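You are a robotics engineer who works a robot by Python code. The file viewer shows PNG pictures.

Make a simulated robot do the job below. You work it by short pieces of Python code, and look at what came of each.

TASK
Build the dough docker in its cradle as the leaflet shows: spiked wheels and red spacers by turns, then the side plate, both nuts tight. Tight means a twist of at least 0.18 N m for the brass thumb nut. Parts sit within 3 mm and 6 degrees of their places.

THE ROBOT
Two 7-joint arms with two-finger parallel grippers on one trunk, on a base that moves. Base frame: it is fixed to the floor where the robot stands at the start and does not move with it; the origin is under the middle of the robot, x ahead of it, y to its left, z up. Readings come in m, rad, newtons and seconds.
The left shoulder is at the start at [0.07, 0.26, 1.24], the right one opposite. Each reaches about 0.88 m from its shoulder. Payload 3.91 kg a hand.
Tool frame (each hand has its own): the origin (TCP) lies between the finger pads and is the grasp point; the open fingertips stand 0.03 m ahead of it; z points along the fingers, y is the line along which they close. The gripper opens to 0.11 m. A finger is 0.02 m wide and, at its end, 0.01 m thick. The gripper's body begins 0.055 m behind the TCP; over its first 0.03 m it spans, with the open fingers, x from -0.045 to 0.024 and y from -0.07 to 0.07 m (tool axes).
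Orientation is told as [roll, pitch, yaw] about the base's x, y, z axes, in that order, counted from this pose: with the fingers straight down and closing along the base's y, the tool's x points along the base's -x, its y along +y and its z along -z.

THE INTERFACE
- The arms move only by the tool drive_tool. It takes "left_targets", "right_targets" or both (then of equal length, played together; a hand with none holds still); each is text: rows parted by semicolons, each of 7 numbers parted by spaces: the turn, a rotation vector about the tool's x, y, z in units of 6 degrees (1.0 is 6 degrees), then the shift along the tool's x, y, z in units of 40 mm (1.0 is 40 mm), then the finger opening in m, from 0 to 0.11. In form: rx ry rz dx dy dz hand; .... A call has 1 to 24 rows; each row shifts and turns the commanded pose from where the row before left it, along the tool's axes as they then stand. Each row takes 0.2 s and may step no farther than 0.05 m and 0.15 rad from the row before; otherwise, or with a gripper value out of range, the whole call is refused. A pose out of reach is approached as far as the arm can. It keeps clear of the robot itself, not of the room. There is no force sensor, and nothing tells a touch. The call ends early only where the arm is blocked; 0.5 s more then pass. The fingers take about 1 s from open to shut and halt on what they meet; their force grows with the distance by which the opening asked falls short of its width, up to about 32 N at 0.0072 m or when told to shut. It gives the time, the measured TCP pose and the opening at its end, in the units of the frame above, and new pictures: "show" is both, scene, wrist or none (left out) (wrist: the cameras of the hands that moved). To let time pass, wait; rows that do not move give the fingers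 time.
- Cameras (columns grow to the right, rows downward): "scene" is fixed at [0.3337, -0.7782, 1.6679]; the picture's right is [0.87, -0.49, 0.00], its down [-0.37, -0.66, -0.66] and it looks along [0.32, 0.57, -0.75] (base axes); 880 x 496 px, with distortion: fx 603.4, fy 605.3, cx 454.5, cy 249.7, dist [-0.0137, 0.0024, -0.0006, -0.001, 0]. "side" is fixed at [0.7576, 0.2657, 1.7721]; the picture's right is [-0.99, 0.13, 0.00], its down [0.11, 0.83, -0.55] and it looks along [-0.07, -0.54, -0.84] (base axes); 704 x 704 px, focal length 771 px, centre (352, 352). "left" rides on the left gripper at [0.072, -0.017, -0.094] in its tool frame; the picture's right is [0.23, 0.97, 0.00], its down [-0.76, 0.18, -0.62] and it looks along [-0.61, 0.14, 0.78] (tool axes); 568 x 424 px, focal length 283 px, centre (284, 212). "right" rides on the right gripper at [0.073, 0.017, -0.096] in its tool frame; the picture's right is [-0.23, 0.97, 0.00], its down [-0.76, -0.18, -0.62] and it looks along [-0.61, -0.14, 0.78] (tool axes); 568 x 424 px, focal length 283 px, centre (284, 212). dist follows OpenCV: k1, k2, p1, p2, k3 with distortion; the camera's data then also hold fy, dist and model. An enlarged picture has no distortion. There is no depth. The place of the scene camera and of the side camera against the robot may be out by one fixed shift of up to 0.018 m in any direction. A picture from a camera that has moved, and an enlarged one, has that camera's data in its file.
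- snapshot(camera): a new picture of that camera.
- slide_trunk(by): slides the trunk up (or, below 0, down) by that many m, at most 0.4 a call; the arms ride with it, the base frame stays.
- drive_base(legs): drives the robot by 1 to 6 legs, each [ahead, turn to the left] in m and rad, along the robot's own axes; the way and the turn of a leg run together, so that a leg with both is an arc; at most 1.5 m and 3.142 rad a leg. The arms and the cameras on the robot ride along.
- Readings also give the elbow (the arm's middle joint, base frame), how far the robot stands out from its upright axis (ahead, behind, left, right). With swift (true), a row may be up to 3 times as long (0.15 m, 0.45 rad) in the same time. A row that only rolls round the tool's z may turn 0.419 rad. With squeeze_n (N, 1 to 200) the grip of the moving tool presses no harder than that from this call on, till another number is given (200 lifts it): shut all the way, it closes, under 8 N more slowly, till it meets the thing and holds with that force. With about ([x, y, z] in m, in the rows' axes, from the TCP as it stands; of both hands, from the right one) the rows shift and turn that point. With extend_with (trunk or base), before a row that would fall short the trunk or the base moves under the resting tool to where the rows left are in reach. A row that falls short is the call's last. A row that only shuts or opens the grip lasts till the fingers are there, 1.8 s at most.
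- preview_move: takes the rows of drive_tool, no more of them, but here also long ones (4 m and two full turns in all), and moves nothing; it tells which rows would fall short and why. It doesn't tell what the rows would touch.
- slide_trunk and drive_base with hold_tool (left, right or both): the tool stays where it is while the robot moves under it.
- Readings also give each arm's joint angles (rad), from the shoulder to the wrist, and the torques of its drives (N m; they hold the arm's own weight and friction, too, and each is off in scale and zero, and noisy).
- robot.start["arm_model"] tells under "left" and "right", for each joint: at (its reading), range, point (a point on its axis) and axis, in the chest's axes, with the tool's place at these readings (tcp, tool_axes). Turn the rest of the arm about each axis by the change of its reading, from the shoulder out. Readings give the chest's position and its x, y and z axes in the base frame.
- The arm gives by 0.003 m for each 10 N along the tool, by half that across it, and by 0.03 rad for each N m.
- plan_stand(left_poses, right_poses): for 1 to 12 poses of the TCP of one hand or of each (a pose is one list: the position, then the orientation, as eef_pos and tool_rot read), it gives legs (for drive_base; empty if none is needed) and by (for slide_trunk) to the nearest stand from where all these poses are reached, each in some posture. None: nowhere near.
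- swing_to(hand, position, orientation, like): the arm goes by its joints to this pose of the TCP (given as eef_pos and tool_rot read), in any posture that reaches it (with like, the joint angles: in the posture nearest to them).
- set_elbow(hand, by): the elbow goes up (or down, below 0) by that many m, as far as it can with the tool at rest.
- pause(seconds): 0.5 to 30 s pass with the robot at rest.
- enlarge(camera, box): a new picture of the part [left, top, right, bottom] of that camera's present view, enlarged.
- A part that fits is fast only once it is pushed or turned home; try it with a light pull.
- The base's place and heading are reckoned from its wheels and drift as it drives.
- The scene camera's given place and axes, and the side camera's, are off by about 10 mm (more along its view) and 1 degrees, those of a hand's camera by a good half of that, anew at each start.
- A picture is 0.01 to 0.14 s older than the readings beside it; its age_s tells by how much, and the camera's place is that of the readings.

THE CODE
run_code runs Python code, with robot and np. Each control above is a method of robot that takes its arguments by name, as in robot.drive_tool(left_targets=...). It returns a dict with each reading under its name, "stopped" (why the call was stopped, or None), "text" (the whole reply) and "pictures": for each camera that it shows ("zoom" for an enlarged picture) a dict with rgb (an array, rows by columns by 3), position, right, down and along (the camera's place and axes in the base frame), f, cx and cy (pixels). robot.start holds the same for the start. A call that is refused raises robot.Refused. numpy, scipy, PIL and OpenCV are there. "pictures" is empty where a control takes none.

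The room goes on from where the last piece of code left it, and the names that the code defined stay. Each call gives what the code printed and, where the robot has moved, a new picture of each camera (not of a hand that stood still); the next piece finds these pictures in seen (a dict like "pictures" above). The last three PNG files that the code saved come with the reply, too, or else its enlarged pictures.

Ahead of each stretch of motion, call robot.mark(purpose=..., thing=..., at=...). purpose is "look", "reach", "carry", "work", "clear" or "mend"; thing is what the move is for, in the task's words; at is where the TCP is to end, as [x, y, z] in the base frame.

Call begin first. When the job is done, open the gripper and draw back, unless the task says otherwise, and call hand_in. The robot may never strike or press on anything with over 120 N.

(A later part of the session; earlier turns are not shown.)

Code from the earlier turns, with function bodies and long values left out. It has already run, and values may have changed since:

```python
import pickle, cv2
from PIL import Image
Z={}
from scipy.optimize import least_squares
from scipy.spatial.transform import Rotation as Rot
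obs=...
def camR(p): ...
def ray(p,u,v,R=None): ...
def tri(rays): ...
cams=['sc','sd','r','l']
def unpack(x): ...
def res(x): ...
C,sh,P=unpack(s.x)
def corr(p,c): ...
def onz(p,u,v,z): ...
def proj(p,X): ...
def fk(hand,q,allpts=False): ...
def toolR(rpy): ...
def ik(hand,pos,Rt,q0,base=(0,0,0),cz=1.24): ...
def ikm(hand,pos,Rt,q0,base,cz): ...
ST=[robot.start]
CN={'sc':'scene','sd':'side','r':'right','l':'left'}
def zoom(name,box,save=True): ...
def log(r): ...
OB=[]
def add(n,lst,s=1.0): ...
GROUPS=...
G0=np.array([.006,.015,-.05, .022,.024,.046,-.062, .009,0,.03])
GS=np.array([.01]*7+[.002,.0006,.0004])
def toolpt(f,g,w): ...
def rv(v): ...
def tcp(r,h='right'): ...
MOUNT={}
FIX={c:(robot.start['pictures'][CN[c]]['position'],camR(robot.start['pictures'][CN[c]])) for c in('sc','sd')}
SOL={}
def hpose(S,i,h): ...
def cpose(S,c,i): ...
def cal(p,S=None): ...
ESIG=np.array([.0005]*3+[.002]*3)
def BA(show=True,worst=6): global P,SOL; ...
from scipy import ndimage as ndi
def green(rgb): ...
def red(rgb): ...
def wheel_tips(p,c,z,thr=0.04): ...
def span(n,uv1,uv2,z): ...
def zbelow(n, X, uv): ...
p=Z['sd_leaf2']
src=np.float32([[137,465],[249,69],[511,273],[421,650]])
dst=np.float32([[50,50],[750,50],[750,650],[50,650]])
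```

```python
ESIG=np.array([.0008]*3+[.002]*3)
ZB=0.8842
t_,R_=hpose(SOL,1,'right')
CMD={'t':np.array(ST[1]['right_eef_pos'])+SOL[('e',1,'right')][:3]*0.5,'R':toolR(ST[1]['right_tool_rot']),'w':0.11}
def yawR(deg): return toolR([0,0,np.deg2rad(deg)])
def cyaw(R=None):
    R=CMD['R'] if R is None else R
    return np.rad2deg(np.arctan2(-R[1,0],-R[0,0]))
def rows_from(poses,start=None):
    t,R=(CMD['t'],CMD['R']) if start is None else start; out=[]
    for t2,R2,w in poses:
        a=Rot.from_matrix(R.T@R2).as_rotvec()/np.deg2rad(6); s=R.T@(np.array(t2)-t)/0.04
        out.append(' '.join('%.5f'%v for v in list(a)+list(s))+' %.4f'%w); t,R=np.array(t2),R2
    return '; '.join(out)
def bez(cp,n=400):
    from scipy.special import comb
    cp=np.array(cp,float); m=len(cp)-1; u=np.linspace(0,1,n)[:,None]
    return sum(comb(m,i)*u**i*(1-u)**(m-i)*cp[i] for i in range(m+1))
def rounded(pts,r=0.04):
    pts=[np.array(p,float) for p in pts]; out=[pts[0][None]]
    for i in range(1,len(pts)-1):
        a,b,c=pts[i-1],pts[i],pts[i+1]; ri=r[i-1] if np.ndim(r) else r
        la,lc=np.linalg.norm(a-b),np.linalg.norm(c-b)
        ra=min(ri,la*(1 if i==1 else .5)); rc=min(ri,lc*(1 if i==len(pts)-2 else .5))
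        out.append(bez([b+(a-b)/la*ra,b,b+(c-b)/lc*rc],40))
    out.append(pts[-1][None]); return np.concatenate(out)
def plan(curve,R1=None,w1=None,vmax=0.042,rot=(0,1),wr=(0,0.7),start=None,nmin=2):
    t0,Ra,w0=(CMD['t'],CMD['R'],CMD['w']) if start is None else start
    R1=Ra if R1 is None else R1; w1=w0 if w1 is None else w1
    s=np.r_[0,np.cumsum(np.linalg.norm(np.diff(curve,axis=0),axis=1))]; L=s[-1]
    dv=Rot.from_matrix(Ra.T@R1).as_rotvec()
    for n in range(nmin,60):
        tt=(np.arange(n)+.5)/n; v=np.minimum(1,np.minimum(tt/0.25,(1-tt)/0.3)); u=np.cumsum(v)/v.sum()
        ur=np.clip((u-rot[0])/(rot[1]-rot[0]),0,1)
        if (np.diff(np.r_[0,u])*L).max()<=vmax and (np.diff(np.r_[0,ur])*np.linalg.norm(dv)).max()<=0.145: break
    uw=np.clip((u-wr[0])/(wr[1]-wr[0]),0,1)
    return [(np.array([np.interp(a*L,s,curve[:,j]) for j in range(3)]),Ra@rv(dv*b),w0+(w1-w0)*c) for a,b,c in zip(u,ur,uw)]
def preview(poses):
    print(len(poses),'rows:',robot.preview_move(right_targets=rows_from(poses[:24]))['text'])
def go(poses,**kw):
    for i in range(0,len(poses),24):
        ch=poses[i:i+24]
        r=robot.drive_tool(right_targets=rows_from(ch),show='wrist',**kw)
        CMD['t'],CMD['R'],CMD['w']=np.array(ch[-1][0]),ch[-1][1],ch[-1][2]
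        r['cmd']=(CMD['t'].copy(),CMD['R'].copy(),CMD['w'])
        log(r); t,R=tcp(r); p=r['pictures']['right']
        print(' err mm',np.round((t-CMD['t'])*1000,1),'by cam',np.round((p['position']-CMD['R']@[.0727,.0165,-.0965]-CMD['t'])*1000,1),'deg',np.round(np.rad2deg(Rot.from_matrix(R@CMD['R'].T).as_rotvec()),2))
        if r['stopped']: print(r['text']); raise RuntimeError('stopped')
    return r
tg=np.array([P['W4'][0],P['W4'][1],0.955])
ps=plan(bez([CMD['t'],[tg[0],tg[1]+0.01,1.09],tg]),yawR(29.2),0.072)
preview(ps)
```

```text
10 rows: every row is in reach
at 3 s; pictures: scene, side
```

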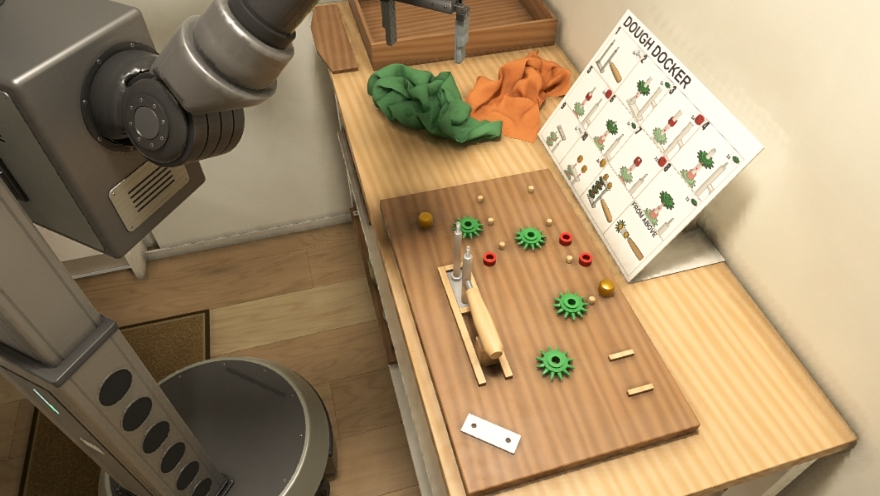

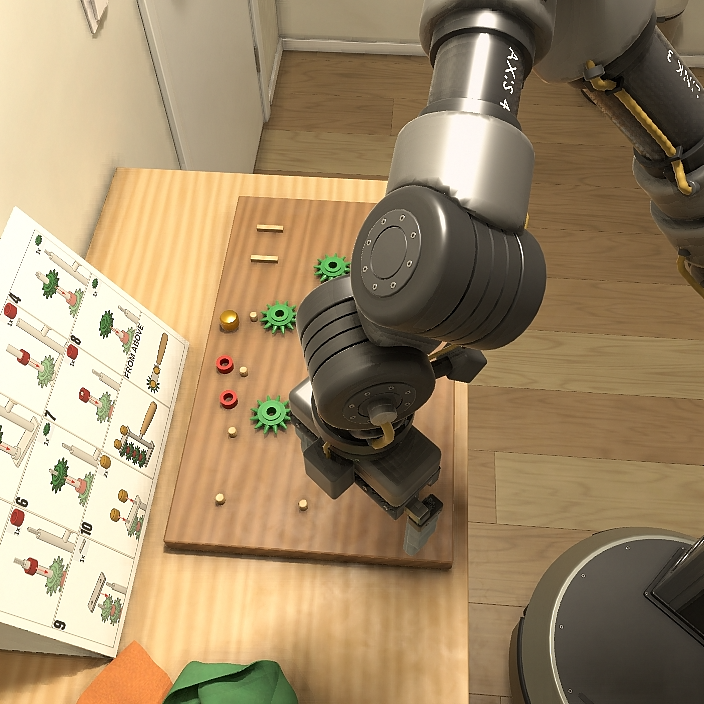

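```python
robot.mark(purpose='reach',thing='spiked wheel',at=[float(v) for v in (tg[0],tg[1],0.917)])
r=go(ps)
def zoomat(name,X,half=None,save=True):
    c=name.split('_')[0]; t,R=cpose(SOL,c,len(ST)-1); base=robot.start['pictures'][CN[c]]
    q=(np.array(X)-t)@R; u=base['f']*q[0]/q[2]+base['cx']; v=base['f']*q[1]/q[2]+base['cy']
    H,W=base['rgb'].shape[:2]; hw=half or W/12; hh=hw*H/W
    u=np.clip(u,hw,W-hw); v=np.clip(v,hh,H-hh)
    return zoom(name,[u-hw,v-hh,u+hw,v+hh],save)
zoomat('sc_2g',CMD['t']+[0,0,-0.005],90); zoomat('sd_2g',CMD['t']+[0,0,-0.005],80); zoomat('r_2a',P['W4'],90)
```

```text
stop 2 t 5.3 stopped None pos [0.7315, -0.1366, 0.9542] rot [ 0.06  0.17 29.39] w 0.072 
 q [-0.661, 1.943, 0.26, 2.121, -1.054, 0.035, 2.438] tq [8.47, 19.85, 5.61, -0.1, -0.01, -0.03, -0.01] chest [0.1412, 0.0459, 1.2397]
 err mm [-0.6 -0.9 -0.8] by cam [-3.  -0.4 -0.6] deg [-0.03  0.18  0.19]
at 5 s; pictures: scene, right, side, sc_2g.png, sd_2g.png, r_2a.png
```

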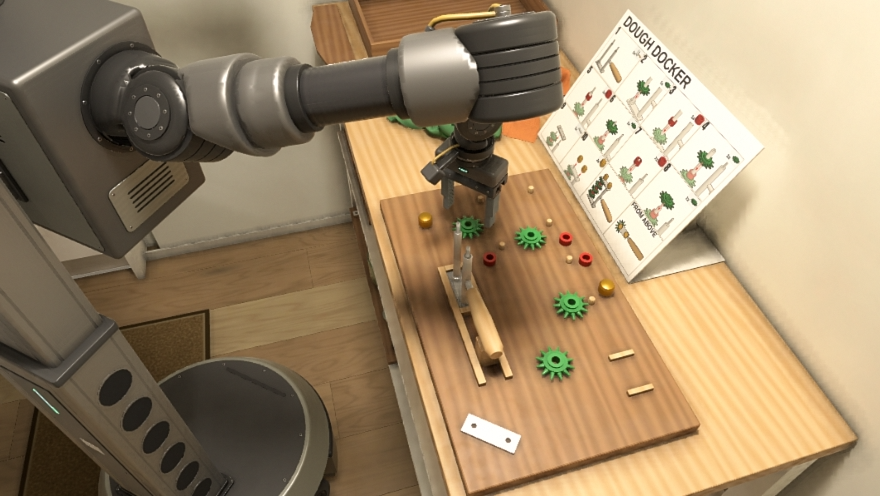

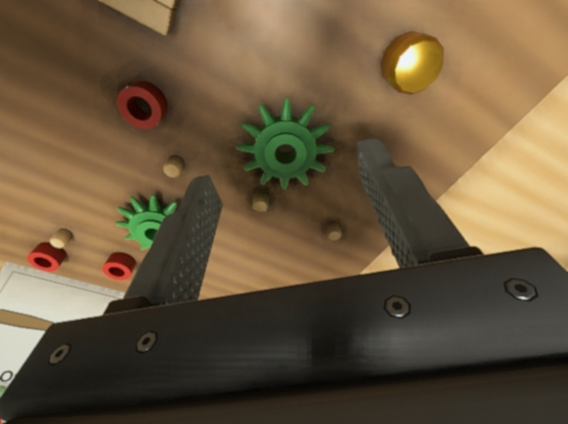

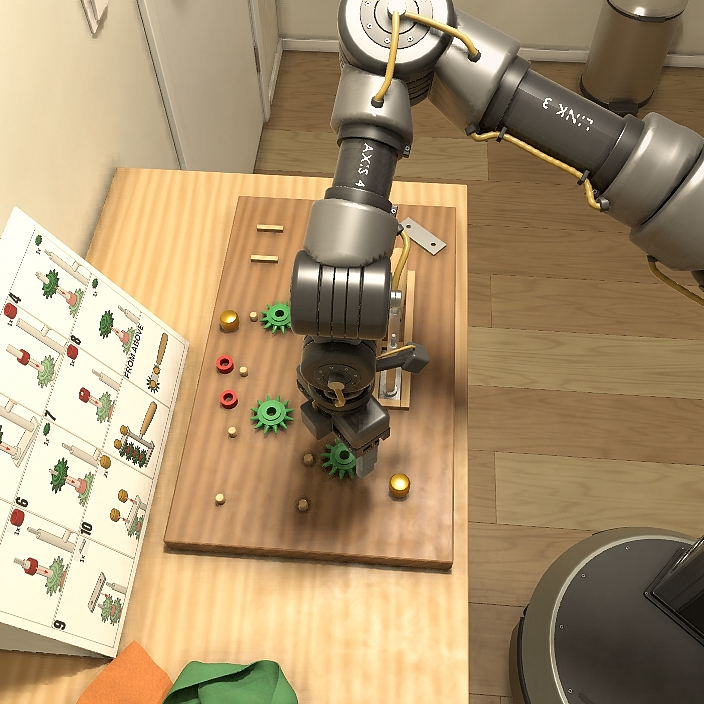

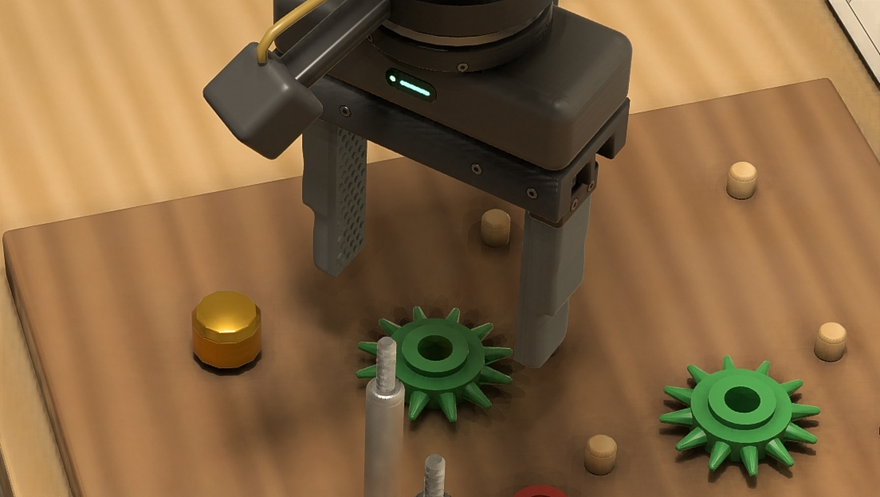

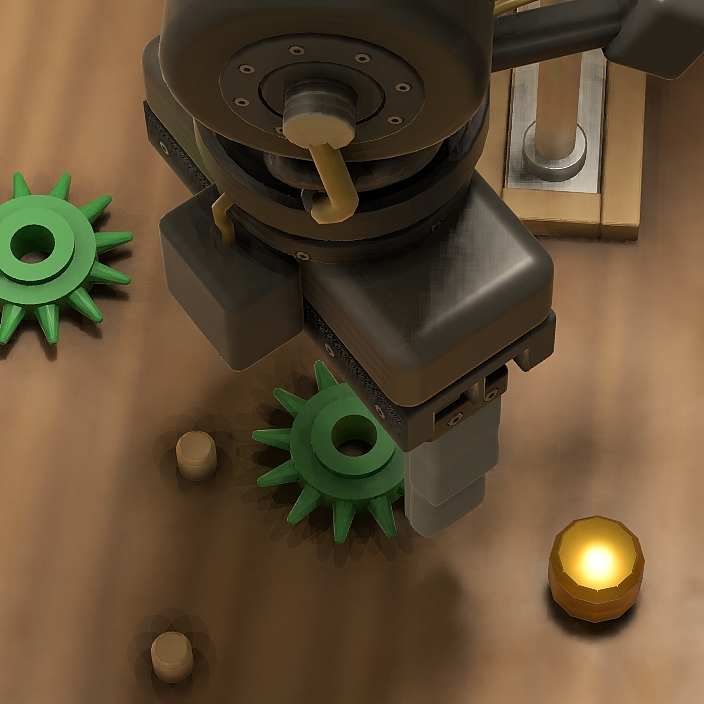

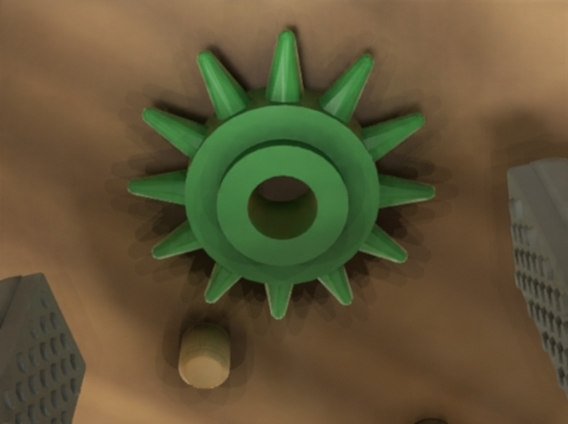

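```python
def fit_circle(p,X,radii,search=6,arc=None,ret=False):
    """fit horizontal circles of known radii about X (z kept) to colour edges; gives centre and its pixel"""
    p=cal(p) if isinstance(p,str) else p; X=np.array(X,float).copy()
    img=ndi.gaussian_filter(np.log(p['rgb'].astype(float)+12),(1,1,0))
    th=np.linspace(0,2*np.pi,120,endpoint=False)
    if arc is not None: th=np.deg2rad(np.linspace(*arc,90))
    for it,sr in enumerate([search,max(search/2,3),3]):
        E=[];Rs=[]
        for rad in radii:
            c=lambda r_: proj(p,X+np.stack([r_*np.cos(th),r_*np.sin(th),0*th],1))
            uv=c(rad); n=c(rad*1.01)-uv; n/=np.linalg.norm(n,axis=1)[:,None]
            ss=np.arange(-sr-1,sr+1.01,.25); pts=uv[:,None]+n[:,None]*ss[None,:,None]
            v=np.stack([ndi.map_coordinates(img[...,k],[pts[...,1],pts[...,0]],order=1,mode='nearest') for k in range(3)],-1)
            g=np.linalg.norm(v[:,4:]-v[:,:-4],axis=2); j=g.argmax(1); ok=(j>0)&(j<g.shape[1]-1)&(g.max(1)>0.015)
            for i in np.where(ok)[0]:
                e=pts[i,j[i]+2]; E.append(onz(p,e[0],e[1],X[2])[:2]); Rs.append(radii.index(rad))
        E=np.array(E);Rs=np.array(Rs)
        s=least_squares(lambda x:np.r_[np.linalg.norm(E-x[:2],axis=1)-x[2:][Rs],(x[2:]-radii)*1.0]*1000,np.r_[X[:2],radii],loss='cauchy',f_scale=0.1,x_scale=.001)
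        X[:2]=s.x[:2]
    return X,proj(p,X),s.x[2:],np.median(np.abs(s.fun)),len(E)
RW=[.00645,.012]; RS=[.00645,.011]
def addc(n,k,radii,uv=None,s=1.0,search=6):
    p=cal(n); X=P[k] if uv is None else onz(p,*uv,P[k][2])
    X,uv,rad,e,m=fit_circle(p,X,radii,search); print(n,k,np.round((X-P[k])*1000,2),uv,rad*1000,round(e,3),m); OB.append((n,k,uv[0],uv[1],s))
addc('r_2a','W4',RW,(283,207))
zoom('r_2b',[90,60,230,190]); zoom('r_2c',[10,185,170,305])
zoomat('sc_2h',CMD['t']+[0,0,0.05])
add('sd_2g',[(('fs','right',-1,1),455,420),(('fs','right',1,1),492,396),(('b2','right',-1,1),380,412),(('b1','right',-1,1),330.5,350),(('b2','right',-1,-1),164.5,148)],1)
add('sc_2g',[(('fs','right',1,-1),575,204),(('fs','right',-1,-1),592,185),(('b2','right',1,-1),532,193),(('b1','right',1,-1),476,169),(('b2','right',1,1),346,111)],1)
add('r_2a',[(('tip','right',1,-1),40,273),(('tip','right',-1,-1),86,366),(('tip','right',1,1),508,169)],3)
addc('r_2b','S1',RS,search=10); addc('r_2c','S2',RS,search=10); addc('r_2c','S3',RS,search=10)
BA()
```

```text
r_2a W4 [-0.8  -0.42  0.  ] [282.0682 207.9373] [ 6.3316 11.9696] 0.027 240
r_2b S1 [-0.2  -0.37  0.  ] [216.2523 158.4214] [ 6.3491 11.0029] 0.035 237
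r_2c S2 [-0.62  0.46  0.  ] [117.0462 273.1027] [ 6.1976 10.9017] 0.076 238
r_2c S3 [-0.82  0.53  0.  ] [377.5857 306.1494] [ 6.1966 10.8981] 0.079 238
cost 187.2 n 354 par 130
sc [ 0.0075  0.0028  0.001  -0.0008 -0.0172  0.0231] [5.5 5.1 5.2 1.6 1.5 2.1]
sd [-0.0002  0.0015 -0.0057  0.0004 -0.0084  0.0055] [5.4 5.1 5.1 1.1 1.6 2. ]
r [ 0.      0.0002  0.0028 -0.0112  0.0024  0.0055] [0.3 0.2 0.6 1.1 1.6 1.5]
l [ 0.0093 -0.003  -0.0125 -0.0105 -0.0011 -0.002 ] [0.4 0.2 0.7 1.9 2.7 2.3]
sh [ 0.0094  0.0057 -0.0059] [5.4 5.  5.2]
odo [ 0.0003 -0.0014  0.0094] [1.  1.7 2.2]
g [ 0.0056  0.0166 -0.0484  0.0232  0.0252  0.0459 -0.0637  0.0096  0.0009  0.03  ] [0.1 0.2 0.6 0.1 0.1 0.1 0.6 0.2 0.2 0.4]
W1 [ 0.7113 -0.4357  0.8999] [1.  1.  0.9]
('e', 0, 'right') [ 0.0003 -0.0002  0.0002  0.0016  0.0005 -0.0004] [0.7 0.7 0.6 1.3 1.4 1.6]
W2 [ 0.7936 -0.36    0.9   ] [0.9 0.9 0.9]
W3 [ 0.8156 -0.2083  0.9   ] [0.8 0.7 0.9]
('e', 0, 'left') [-0.0003  0.0001 -0.0001  0.0008 -0.0005 -0.0001] [0.7 0.7 0.7 1.8 1.9 1.7]
W4 [ 0.731  -0.1359  0.8999] [0.7 0.6 0.9]
S1 [ 0.7281 -0.2168  0.8959] [0.7 0.7 0.9]
S2 [ 0.8727 -0.2925  0.8958] [0.9 0.9 0.9]
S3 [ 0.8697 -0.2384  0.8958] [0.8 0.8 0.9]
A [ 0.6606 -0.2242  1.0173] [0.7 0.7 0.7]
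B [ 0.6504 -0.2733  1.0174] [0.8 0.8 0.7]
H1 [ 0.5585 -0.4641  0.8882] [1.1 1.1 1. ]
H2 [ 0.5887 -0.504   0.8882] [1.1 1.2 1. ]
c1 [ 0.5393 -0.4613  0.888 ] [1.1 1.1 1. ]
c2 [ 0.5612 -0.445   0.888 ] [1.1 1.1 1. ]
c3 [ 0.5862 -0.5231  0.8882] [1.2 1.2 1. ]
c4 [ 0.608  -0.5065  0.888 ] [1.1 1.2 1. ]
N1 [ 0.6701 -0.0898  0.9054] [0.8 0.8 1. ]
N2 [ 0.8624 -0.3603  0.9054] [1.  1.1 1. ]
p1 [ 0.8298 -0.3669  0.894 ] [1.  1.1 0.9]
p2 [ 0.8482 -0.2787  0.894 ] [0.9 0.9 0.9]
p3 [ 0.7629 -0.1995  0.894 ] [0.8 0.8 0.9]
p4 [ 0.7751 -0.1411  0.894 ] [0.8 0.8 0.9]
p5 [ 0.8668 -0.1908  0.894 ] [0.9 0.9 0.9]
('e', 1, 'right') [ 0.0004 -0.0001  0.0001 -0.0015  0.0007 -0.0001] [0.6 0.6 0.5 1.3 1.4 1.6]
('e', 2, 'right') [-0.0005  0.0001 -0.0001 -0.0006 -0.0019 -0.0009] [0.6 0.6 0.6 1.3 1.5 1.6]
  worst ('sc_2g', ('b2', 'right', 1, 1), 346, 111, 1) [-52.9 -22.1]
  worst ('sd_1g', ('fs', 'right', -1, 1), 497, 415, 1.5) [ 1. -2.]
  worst ('l_a', 'W3', 206, 344, 1.0) [ 1.4 -0.8]
  worst ('l_0', ('tip', 'left', 1, 1), 386, 183, 1.5) [-1.1 -1. ]
  worst ('sd_1g', ('fs', 'right', 1, 1), 562, 347, 1.5) [-0.5  1.4]
  worst ('sd_2g', ('fs', 'right', 1, 1), 492, 396, 1) [-0.9 -0.8]
at 5 s; pictures: r_2b.png, r_2c.png, sc_2h.png
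```

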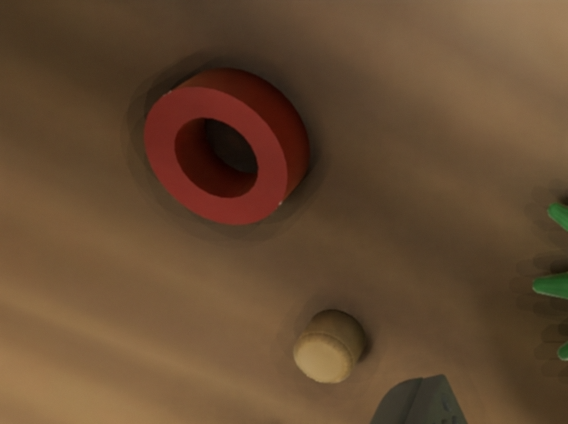

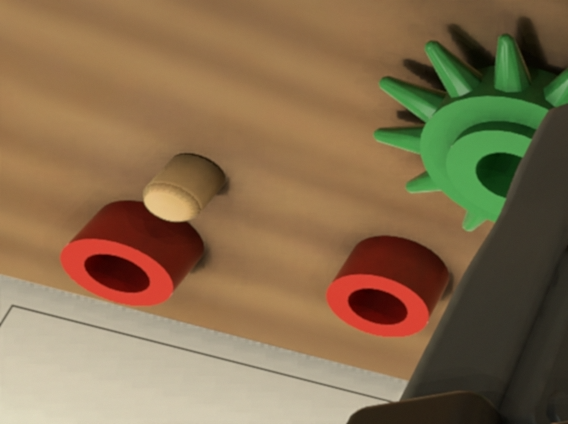

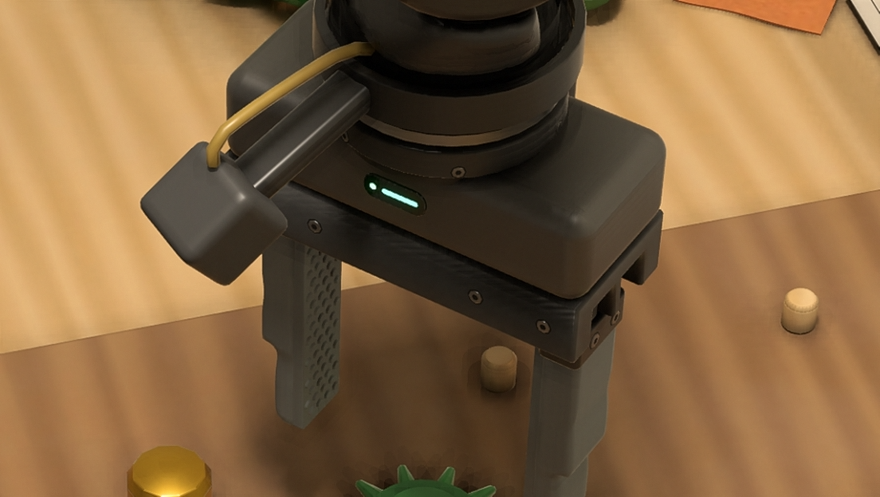

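```python
OB[:]=[(o if not(o[0]=='sc_2g' and o[2]==346) else (o[0],('b1','right',1,1))+o[2:]) for o in OB]
BA(show=['W4','A','B','S1'],worst=3)
def now():
    return hpose(SOL,len(ST)-1,'right')
t,R=now(); print(t,cyaw(R),R[:,2],(P['W4']-t)@R)
CMD['t']=t.copy()
ZB=P['W4'][2]-0.0158; ZG=ZB+0.0325
tg=np.array([P['W4'][0],P['W4'][1],ZG])
ps=plan(bez([CMD['t'],tg+[0,0,.015],tg]),yawR(29.1),0.068,vmax=0.016)
ps+=[(ps[-1][0],ps[-1][1],0.068),(ps[-1][0],ps[-1][1],0.050)]
robot.mark(purpose='reach',thing='spiked wheel',at=[float(v) for v in tg])
r=go(ps)
zoomat('sc_3g',CMD['t']+[0,0,-0.005]); zoomat('r_3a',P['W4'],120)
```

```text
cost 43.6 n 354 par 130
W4 [ 0.7311 -0.1359  0.8999] [0.7 0.6 0.9]
S1 [ 0.7282 -0.2169  0.8958] [0.7 0.7 0.9]
A [ 0.6607 -0.2244  1.0173] [0.7 0.7 0.7]
B [ 0.6505 -0.2735  1.0174] [0.8 0.8 0.7]
  worst ('sd_1g', ('fs', 'right', -1, 1), 497, 415, 1.5) [ 1. -2.]
  worst ('l_a', 'W3', 206, 344, 1.0) [ 1.4 -0.8]
  worst ('sd_1g', ('fs', 'right', 1, 1), 562, 347, 1.5) [-0.5  1.5]
[ 0.7311 -0.1365  0.9542] 29.333149871726388 [-0.0019 -0.0007 -1.    ] [-0.0004  0.0004  0.0543]
stop 3 t 7.7 stopped None pos [0.7322, -0.1354, 0.918] rot [ 0.06  0.17 29.28] w 0.0554 
 q [-0.813, 1.957, 0.276, 2.082, -0.948, -0.03, 2.423] tq [7.84, 17.51, 5.88, -0.12, 0.06, 0.02, -0.08] chest [0.1412, 0.0459, 1.2397]
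 err mm [1.1 0.5 1.4] by cam [-1.3 -0.8  1.1] deg [-0.03  0.18  0.18]
at 8 s; pictures: scene, right, side, sc_3g.png, r_3a.png
```

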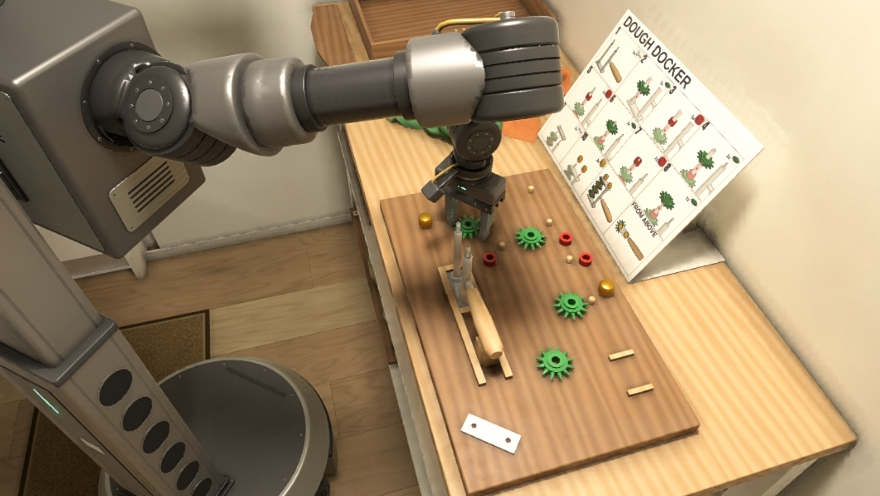

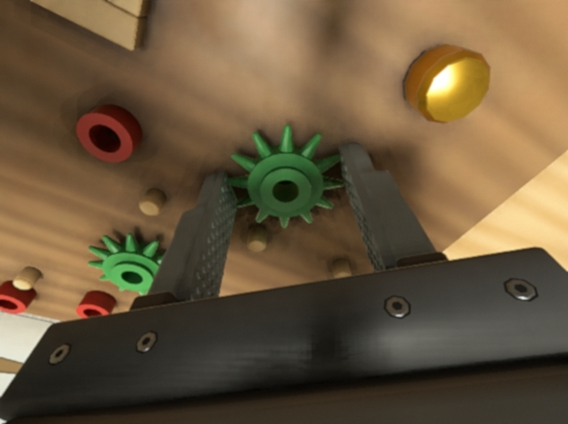

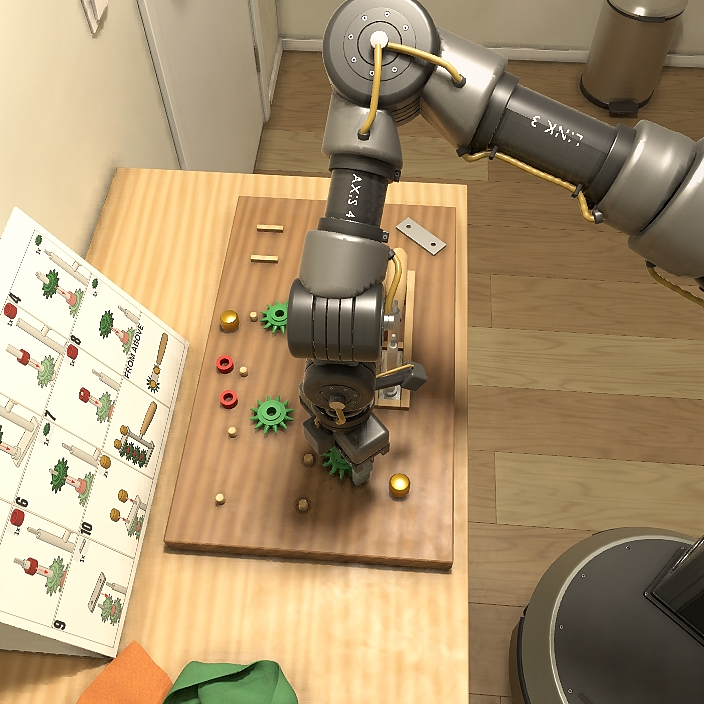

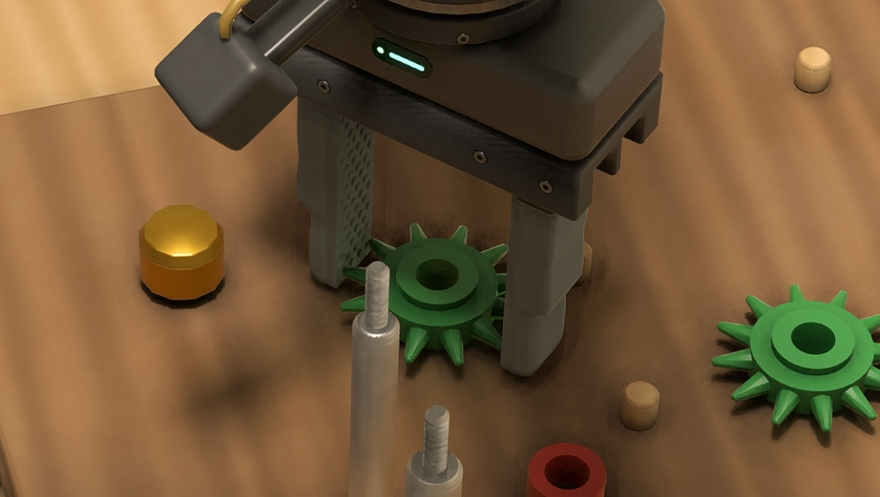

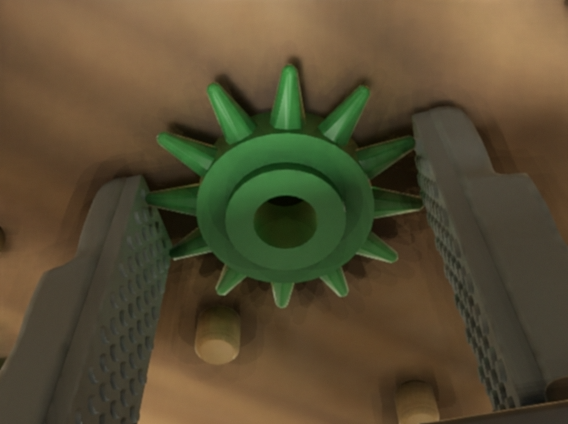

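```python
def screws(n,feats,sr=9,s=1.0,minscore=0.12):
    p=cal(n); i=p['stop']; t,R=hpose(SOL,i,'right'); w=ST[i]['right_grip_width']
    g=ndi.gaussian_filter(np.log(p['rgb'].astype(float).mean(2)+8),0.6); th=np.linspace(0,2*np.pi,32,endpoint=False); H,W=g.shape
    for k,sx,sy in feats:
        f=(k,'right',sx,sy); c=toolpt(f,SOL['g'],w); a=np.array([1,0,0.]) if k=='fs' else np.array([0,1,0.])
        ring=lambda r_: proj(p,t+(c+r_*(np.outer(np.cos(th),a)+np.outer(np.sin(th),[0,0,1.])))@R.T)
        uv=proj(p,t+R@c)
        if not(12<uv[0]<W-12 and 12<uv[1]<H-12): continue
        o=np.stack(np.meshgrid(np.arange(-sr,sr+.1,.5),np.arange(-sr,sr+.1,.5)),-1).reshape(-1,1,2)
        sm=lambda r_:(lambda q:ndi.map_coordinates(g,[q[...,1],q[...,0]],order=1,mode='nearest'))(ring(r_)[None]+o)
        sc_=sm(.0017).mean(1)-.5*(sm(.0005).mean(1)+sm(.0029).mean(1)); j=sc_.argmax(); e=uv+o[j,0]
        print('  screw',n,k,sx,sy,np.round(e,1),o[j,0],round(sc_[j],2),'' if sc_[j]>minscore else 'skipped')
        if sc_[j]>minscore: OB.append((n,f,e[0],e[1],s))
FRONT=[('b2',1,-1),('b1',1,-1),('b1',1,1),('b2',1,1)]; BACK=[('b2',-1,-1),('b1',-1,-1),('b1',-1,1),('b2',-1,1)]
screws('sc_3g',FRONT[:3])
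zoom('r_3b',[45,85,175,183],False); addc('r_3b','S1',RS,search=14)
zoom('r_3c',[60,215,190,313],False); addc('r_3c','W3',RW,search=14)
BA(show=['S1','A'],worst=3)
t,R=now(); X,uv,rad,e,m=fit_circle('r_3a',P['W4'],RW,10); print(t,t-CMD['t'],X-P['W4'],rad,e)
HOLD=(X-t)@R; print('top centre in tool',HOLD)
```

```text
screw sc_3g b2 1 -1 [545.4 187. ] [-4.5  7. ] 0.72 
  screw sc_3g b1 1 -1 [479.5 156.9] [-4.5  6.5] 0.58 
  screw sc_3g b1 1 1 [323.1  86.5] [-4.5  6.5] 0.42 
r_3b S1 [2.39 0.51 0.  ] [262.1508 233.7247] [ 6.4433 11.0854] 0.024 238
r_3c W3 [2.72 0.79 0.  ] [314.0397 271.0249] [ 6.3623 12.0848] 0.05 219
cost 46.1 n 370 par 136
S1 [ 0.7289 -0.2164  0.8962] [0.6 0.6 0.8]
A [ 0.6615 -0.224   1.0174] [0.6 0.6 0.7]
  worst ('sd_1g', ('fs', 'right', -1, 1), 497, 415, 1.5) [ 1. -2.]
  worst ('l_a', 'W3', 206, 344, 1.0) [ 1.5 -0.8]
  worst ('sd_1g', ('fs', 'right', 1, 1), 562, 347, 1.5) [-0.4  1.5]
[ 0.731  -0.136   0.9176] [-0.0001 -0.      0.001 ] [ 0.     -0.0002  0.    ] [0.0063 0.0121] 0.051542939218302865
top centre in tool [-0.0008 -0.0001  0.0174]
at 8 s; pictures: 050_zoom.png, 051_zoom.png
```

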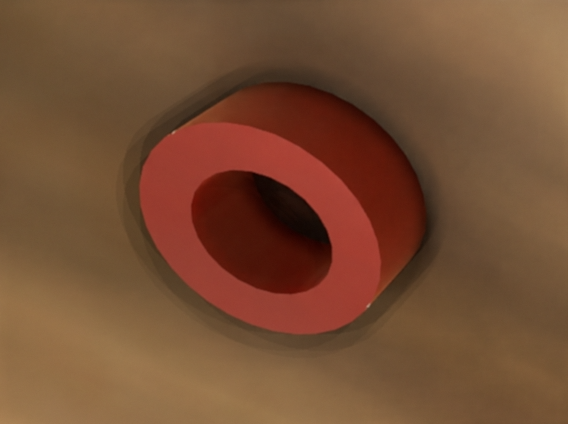

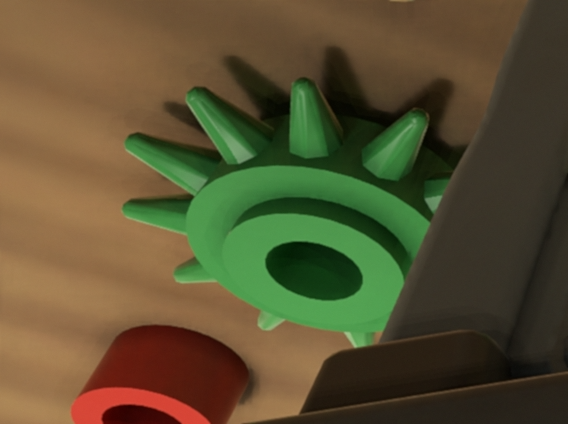

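```python
ST[2]['cmd']=(np.array([0.7311,-0.1365,0.9542]),ST[2]['cmd'][1],ST[2]['cmd'][2])
def hpose(S,i,h):
    t,R=tcp(ST[i],h); e=S.get(('e',i,h),np.zeros(6))
    if 'cmd' in ST[i] and h=='right' and not ST[i].get('loose'): t=ST[i]['cmd'][0]+e[:3]*0.5
    else: t=t+e[:3]*1.3
    R=rv(e[3:])@R
    if i==0:
        o=S['odo']; Ro=rv([0,0,o[2]]); t=Ro@t+[o[0],o[1],0]; R=Ro@R
    return t,R
BA(show=['A','B',('e',2,'right'),('e',3,'right')],worst=2)
t,R=now(); X,uv,rad,e,m=fit_circle('r_3a',P['W4'],RW,10); HOLD=(X-t)@R; print(HOLD)
def over(stud,Rt,hold,ztop):
    """TCP such that the held part's top centre is on the stud's axis at height ztop"""
    return np.array([stud[0],stud[1],ztop])-Rt@hold
Rp=yawR(63)
tg=over(P['A'],Rp,HOLD,P['A'][2]+0.012+0.0158)
c0=CMD['t']
ps=plan(bez([c0,c0+[0,0,0.13],[c0[0],c0[1],tg[2]+0.02],tg+[0,0,0.025],tg]),Rp,rot=(0.15,0.95))
for p_ in ps: print(np.round(p_[0],3),round(np.linalg.norm(p_[0][:2]-P['A'][:2]),3),round(p_[0][2]-0.0335-P['A'][2],3))
robot.mark(purpose='carry',thing='spiked wheel',at=[float(tg[0]),float(tg[1]),0.97])
r=go(ps)
zoomat('sc_4g',CMD['t']+[0,0,-0.0],85); zoomat('sd_4g',CMD['t']+[0,0,-0.015]); zoomat('r_4a',P['A']+[0,0,0.0],140)
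```

```text
cost 45.1 n 370 par 136
A [ 0.661  -0.2243  1.0172] [0.4 0.5 0.7]
B [ 0.6508 -0.2735  1.0172] [0.5 0.5 0.7]
('e', 2, 'right') [ 0.0005  0.0004 -0.0003  0.0002 -0.001  -0.0005] [0.6 0.6 0.6 1.3 1.4 1.5]
('e', 3, 'right') [-0.0007 -0.0004  0.0004 -0.0006 -0.0009 -0.0008] [0.6 0.6 0.7 1.8 1.5 1.7]
  worst ('sd_1g', ('fs', 'right', -1, 1), 497, 415, 1.5) [ 1. -2.]
  worst ('l_a', 'W3', 206, 344, 1.0) [ 1.5 -0.8]
[-0.0007 -0.0001  0.0172]
[ 0.731 -0.136  0.927] 0.113 -0.124
[ 0.731 -0.136  0.958] 0.113 -0.092
[ 0.729 -0.138  1.   ] 0.11 -0.051
[ 0.722 -0.147  1.039] 0.098 -0.011
[ 0.704 -0.17   1.068] 0.069 0.017
[ 0.679 -0.202  1.076] 0.028 0.025
[ 0.663 -0.222  1.069] 0.004 0.019
[ 0.661 -0.225  1.062] 0.001 0.011
stop 4 t 9.9 stopped None pos [0.6609, -0.2229, 1.0649] rot [ 0.    0.17 62.91] w 0.0554 
 q [0.396, 2.054, -0.492, 2.374, -1.211, 0.267, 1.766] tq [2.36, 23.4, 5.67, -1.71, -0.02, 0.01, -0.09] chest [0.1411, 0.0457, 1.2396]
 err mm [0.3 2.  2.8] by cam [-1.4  0.3  3.3] deg [-0.15  0.08 -0.09]
at 10 s; pictures: scene, right, side, sc_4g.png, sd_4g.png, r_4a.png
```

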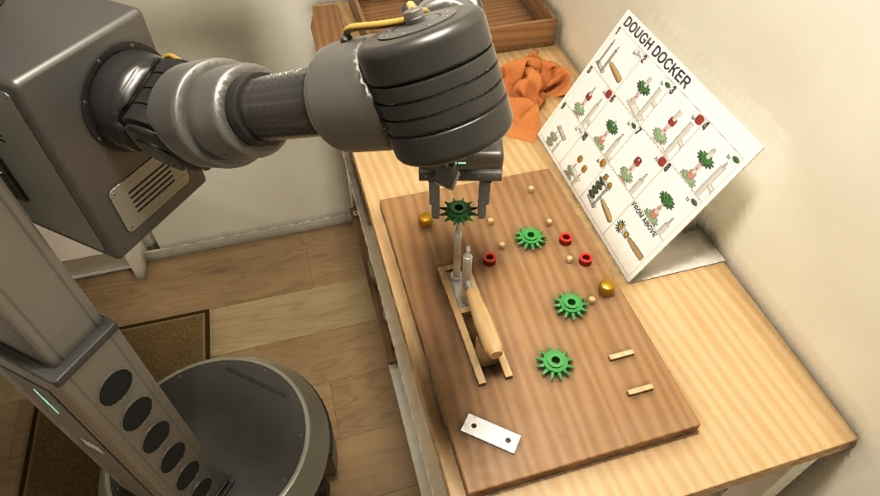

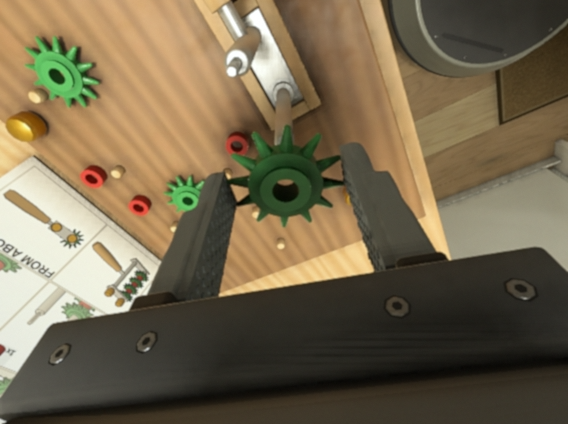

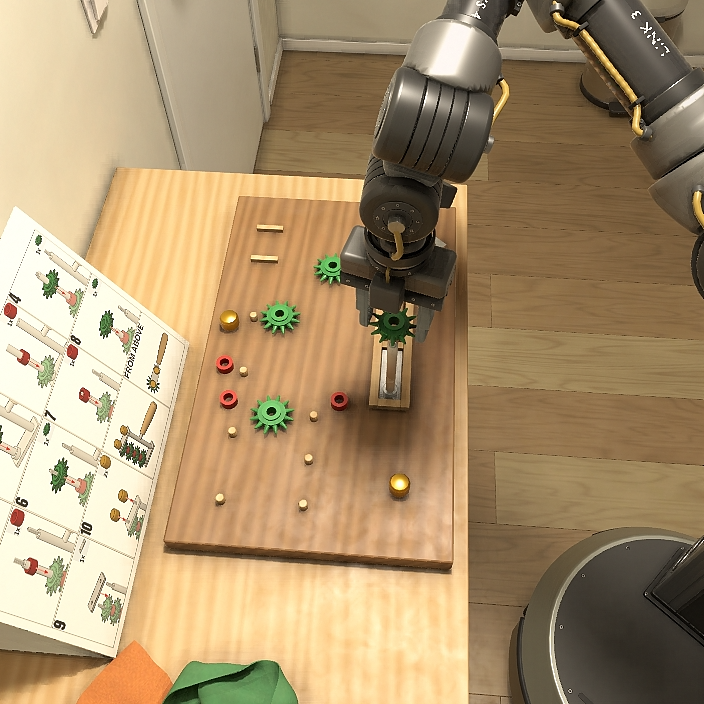

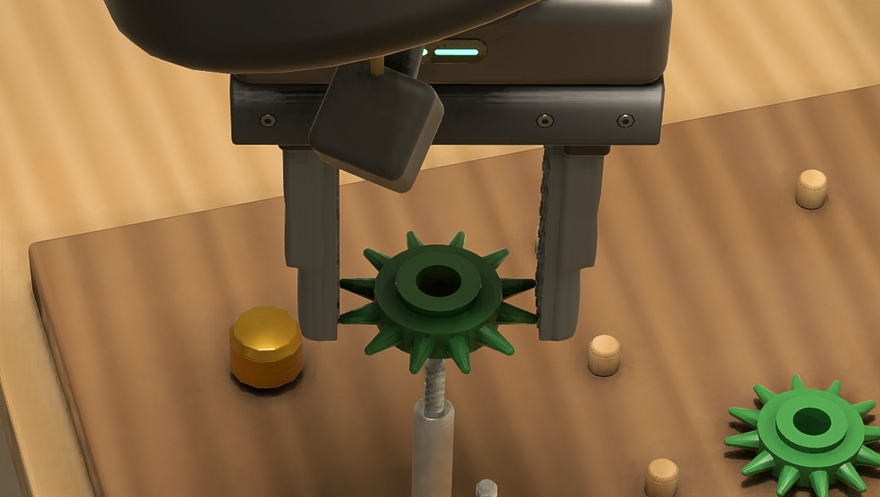

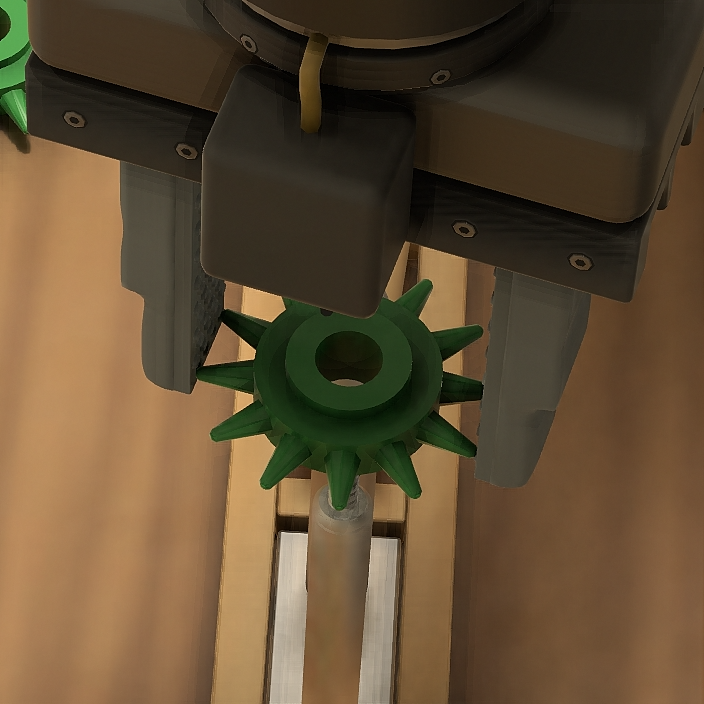

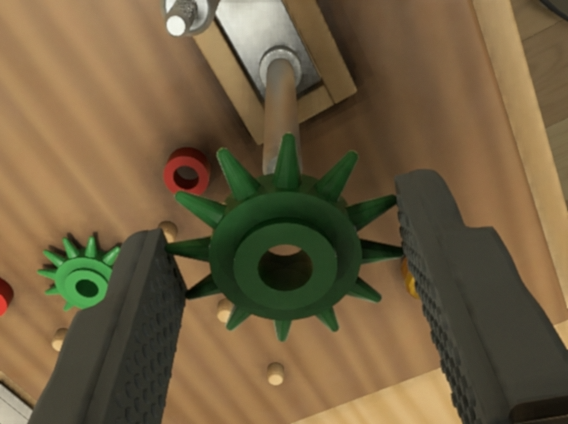

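```python
ST[4]['loose']=True
screws('sc_4g',[FRONT[0],FRONT[1],FRONT[3]],sr=14); screws('sd_4g',BACK,sr=16)
zoom('r_4b',[190,20,316,114])
zoom('r_4c',[0,30,160,230],False)
addc('r_4c','W2',RW,search=8); addc('r_4c','S2',RS,search=8)
BA(show=['A','B',('e',4,'right')],worst=4)
t,R=now(); print('tcp',t,t-CMD['t'])
def held(pics,X0,radii,search=8):
    X=np.array(X0,float)
    for it in range(2):
        rays=[];
        for n in pics:
            p=cal(n); Xn,uv,rad,e,m=fit_circle(p,X,radii,search if it==0 else 4); rays.append((p['position'],ray(p,*uv)))
            if it: print('  ',n,np.round(uv,1),rad*1000,round(e,3),m)
        X=tri(rays)
    print('   miss mm',[round(np.linalg.norm(np.cross(X-o,d_))*1000,2) for o,d_ in rays])
    return X
Xw=held(['sc_4g','sd_4g'],t+R@HOLD,RW); print(Xw,(Xw-P['A'])*1000)
Xw=held(['sc_4g','sd_4g','r_4a'],t+R@HOLD,RW); print(Xw,(Xw-P['A'])*1000,(Xw-t)@R)
print(proj(cal('r_4b'),P['B']),proj(cal('r_4b'),[P['A'][0],P['A'][1],0.8946]))
```

```text
screw sc_4g b2 1 -1 [625.4 120.7] [3.5 2.5] 0.36 
  screw sc_4g b1 1 -1 [544.8 120.7] [3.5 2.5] 0.49 
  screw sc_4g b2 1 1 [267.3 120.3] [3.5 2. ] 0.55 
  screw sd_4g b2 -1 -1 [ 73.9 119.4] [-5. -3.] 0.68 
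  screw sd_4g b1 -1 -1 [186.2 151.4] [-5.  -2.5] 0.7 
  screw sd_4g b1 -1 1 [464.  229.3] [-5.5 -2.5] 0.74 
  screw sd_4g b2 -1 1 [579.8 261.8] [-6.  -2.5] 0.67 
r_4c W2 [-0.28  0.83  0.  ] [120.2451  98.2468] [ 6.1429 12.0303] 0.079 240
r_4c S2 [-0.5   0.73  0.  ] [193.6242 315.7512] [ 6.0334 11.008 ] 0.141 240
cost 46.4 n 394 par 142
A [ 0.661  -0.2242  1.0172] [0.4 0.4 0.6]
B [ 0.6507 -0.2734  1.0172] [0.4 0.5 0.6]
('e', 4, 'right') [ 0.0005 -0.0006 -0.0002  0.0004 -0.0001 -0.0009] [0.3 0.3 0.3 1.4 1.3 1.5]
  worst ('sd_1g', ('fs', 'right', -1, 1), 497, 415, 1.5) [ 0.9 -2. ]
  worst ('l_a', 'W3', 206, 344, 1.0) [ 1.5 -0.8]
  worst ('sd_1g', ('fs', 'right', 1, 1), 562, 347, 1.5) [-0.5  1.5]
  worst ('l_0', ('tip', 'left', 1, 1), 386, 183, 1.5) [-1.1 -1. ]
tcp [ 0.6616 -0.2236  1.0646] [0.001  0.0012 0.0025]
   sc_4g [438.1 280.5] [ 6.3824 12.0092] 0.067 234
   sd_4g [348.4 358. ] [ 6.4575 11.9894] 0.041 228
   miss mm [np.float64(0.03), np.float64(0.03)]
[ 0.6618 -0.2231  1.0479] [ 0.8463  1.1134 30.7267]
   sc_4g [438.1 280.5] [ 6.3844 12.0095] 0.064 234
   sd_4g [348.4 358. ] [ 6.4577 11.99  ] 0.041 228
   r_4a [284.9 268.2] [ 6.3496 12.0437] 0.044 237
   miss mm [np.float64(0.13), np.float64(0.03), np.float64(0.13)]
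[ 0.6618 -0.2232  1.0478] [ 0.84    1.0173 30.6541] [-0.0005 -0.      0.0168]
[187.5368 231.2218] [419.5229 333.7227]
at 10 s; pictures: r_4b.png
```

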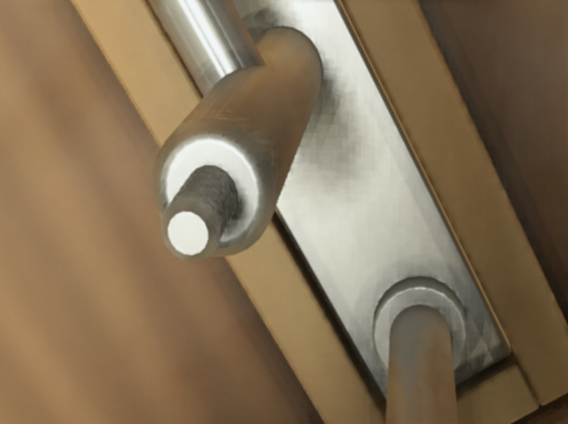

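```python
add('r_4b',[('B',187.5,233.5)],1.5)
HOLD=(Xw-t)@R
dl=np.array([P['A'][0],P['A'][1],1.0175])-Xw
c0=CMD['t']; tg=c0+dl
ps=plan(bez([c0,c0+dl*[1,1,0.3],tg]),vmax=0.014)
r=go(ps); ST[-1]['loose']=True
def check(tag,hold,radii,save=True,cams_=('sc','sd','r')):
    t,R=tcp(ST[-1]); X0=t+R@hold; names=[]
    for c in cams_:
        zoomat(c+'_'+tag,X0+([0,0,0.01] if c!='r' else 0),None if c!='r' else 90,save); names.append(c+'_'+tag)
    return X0,names
X0,nm=check('5',HOLD,RW)
Xw=held(nm[:2],X0,RW,10); print(Xw,(Xw-P['A'])*1000)
```

```text
stop 5 t 10.9 stopped None pos [0.6611, -0.2251, 1.0322] rot [ 0.06  0.11 62.74] w 0.0554 
 q [0.394, 1.998, -0.578, 2.374, -1.189, 0.168, 1.759] tq [2.8, 24.22, 5.7, -1.01, 0.01, -0.1, -0.02] chest [0.1412, 0.046, 1.2396]
 err mm [1.4 0.8 0.4] by cam [-0.4  0.6  1.1] deg [-0.08  0.1  -0.26]
   sc_5 [439.  276.7] [ 6.4001 12.0201] 0.049 239
   sd_5 [351.5 376.6] [ 6.445  11.9946] 0.049 214
   miss mm [np.float64(0.0), np.float64(0.0)]
[ 0.6609 -0.2254  1.016 ] [-0.0935 -1.2114 -1.1467]
at 11 s; pictures: scene, right, side, sc_5.png, sd_5.png, r_5.png
```

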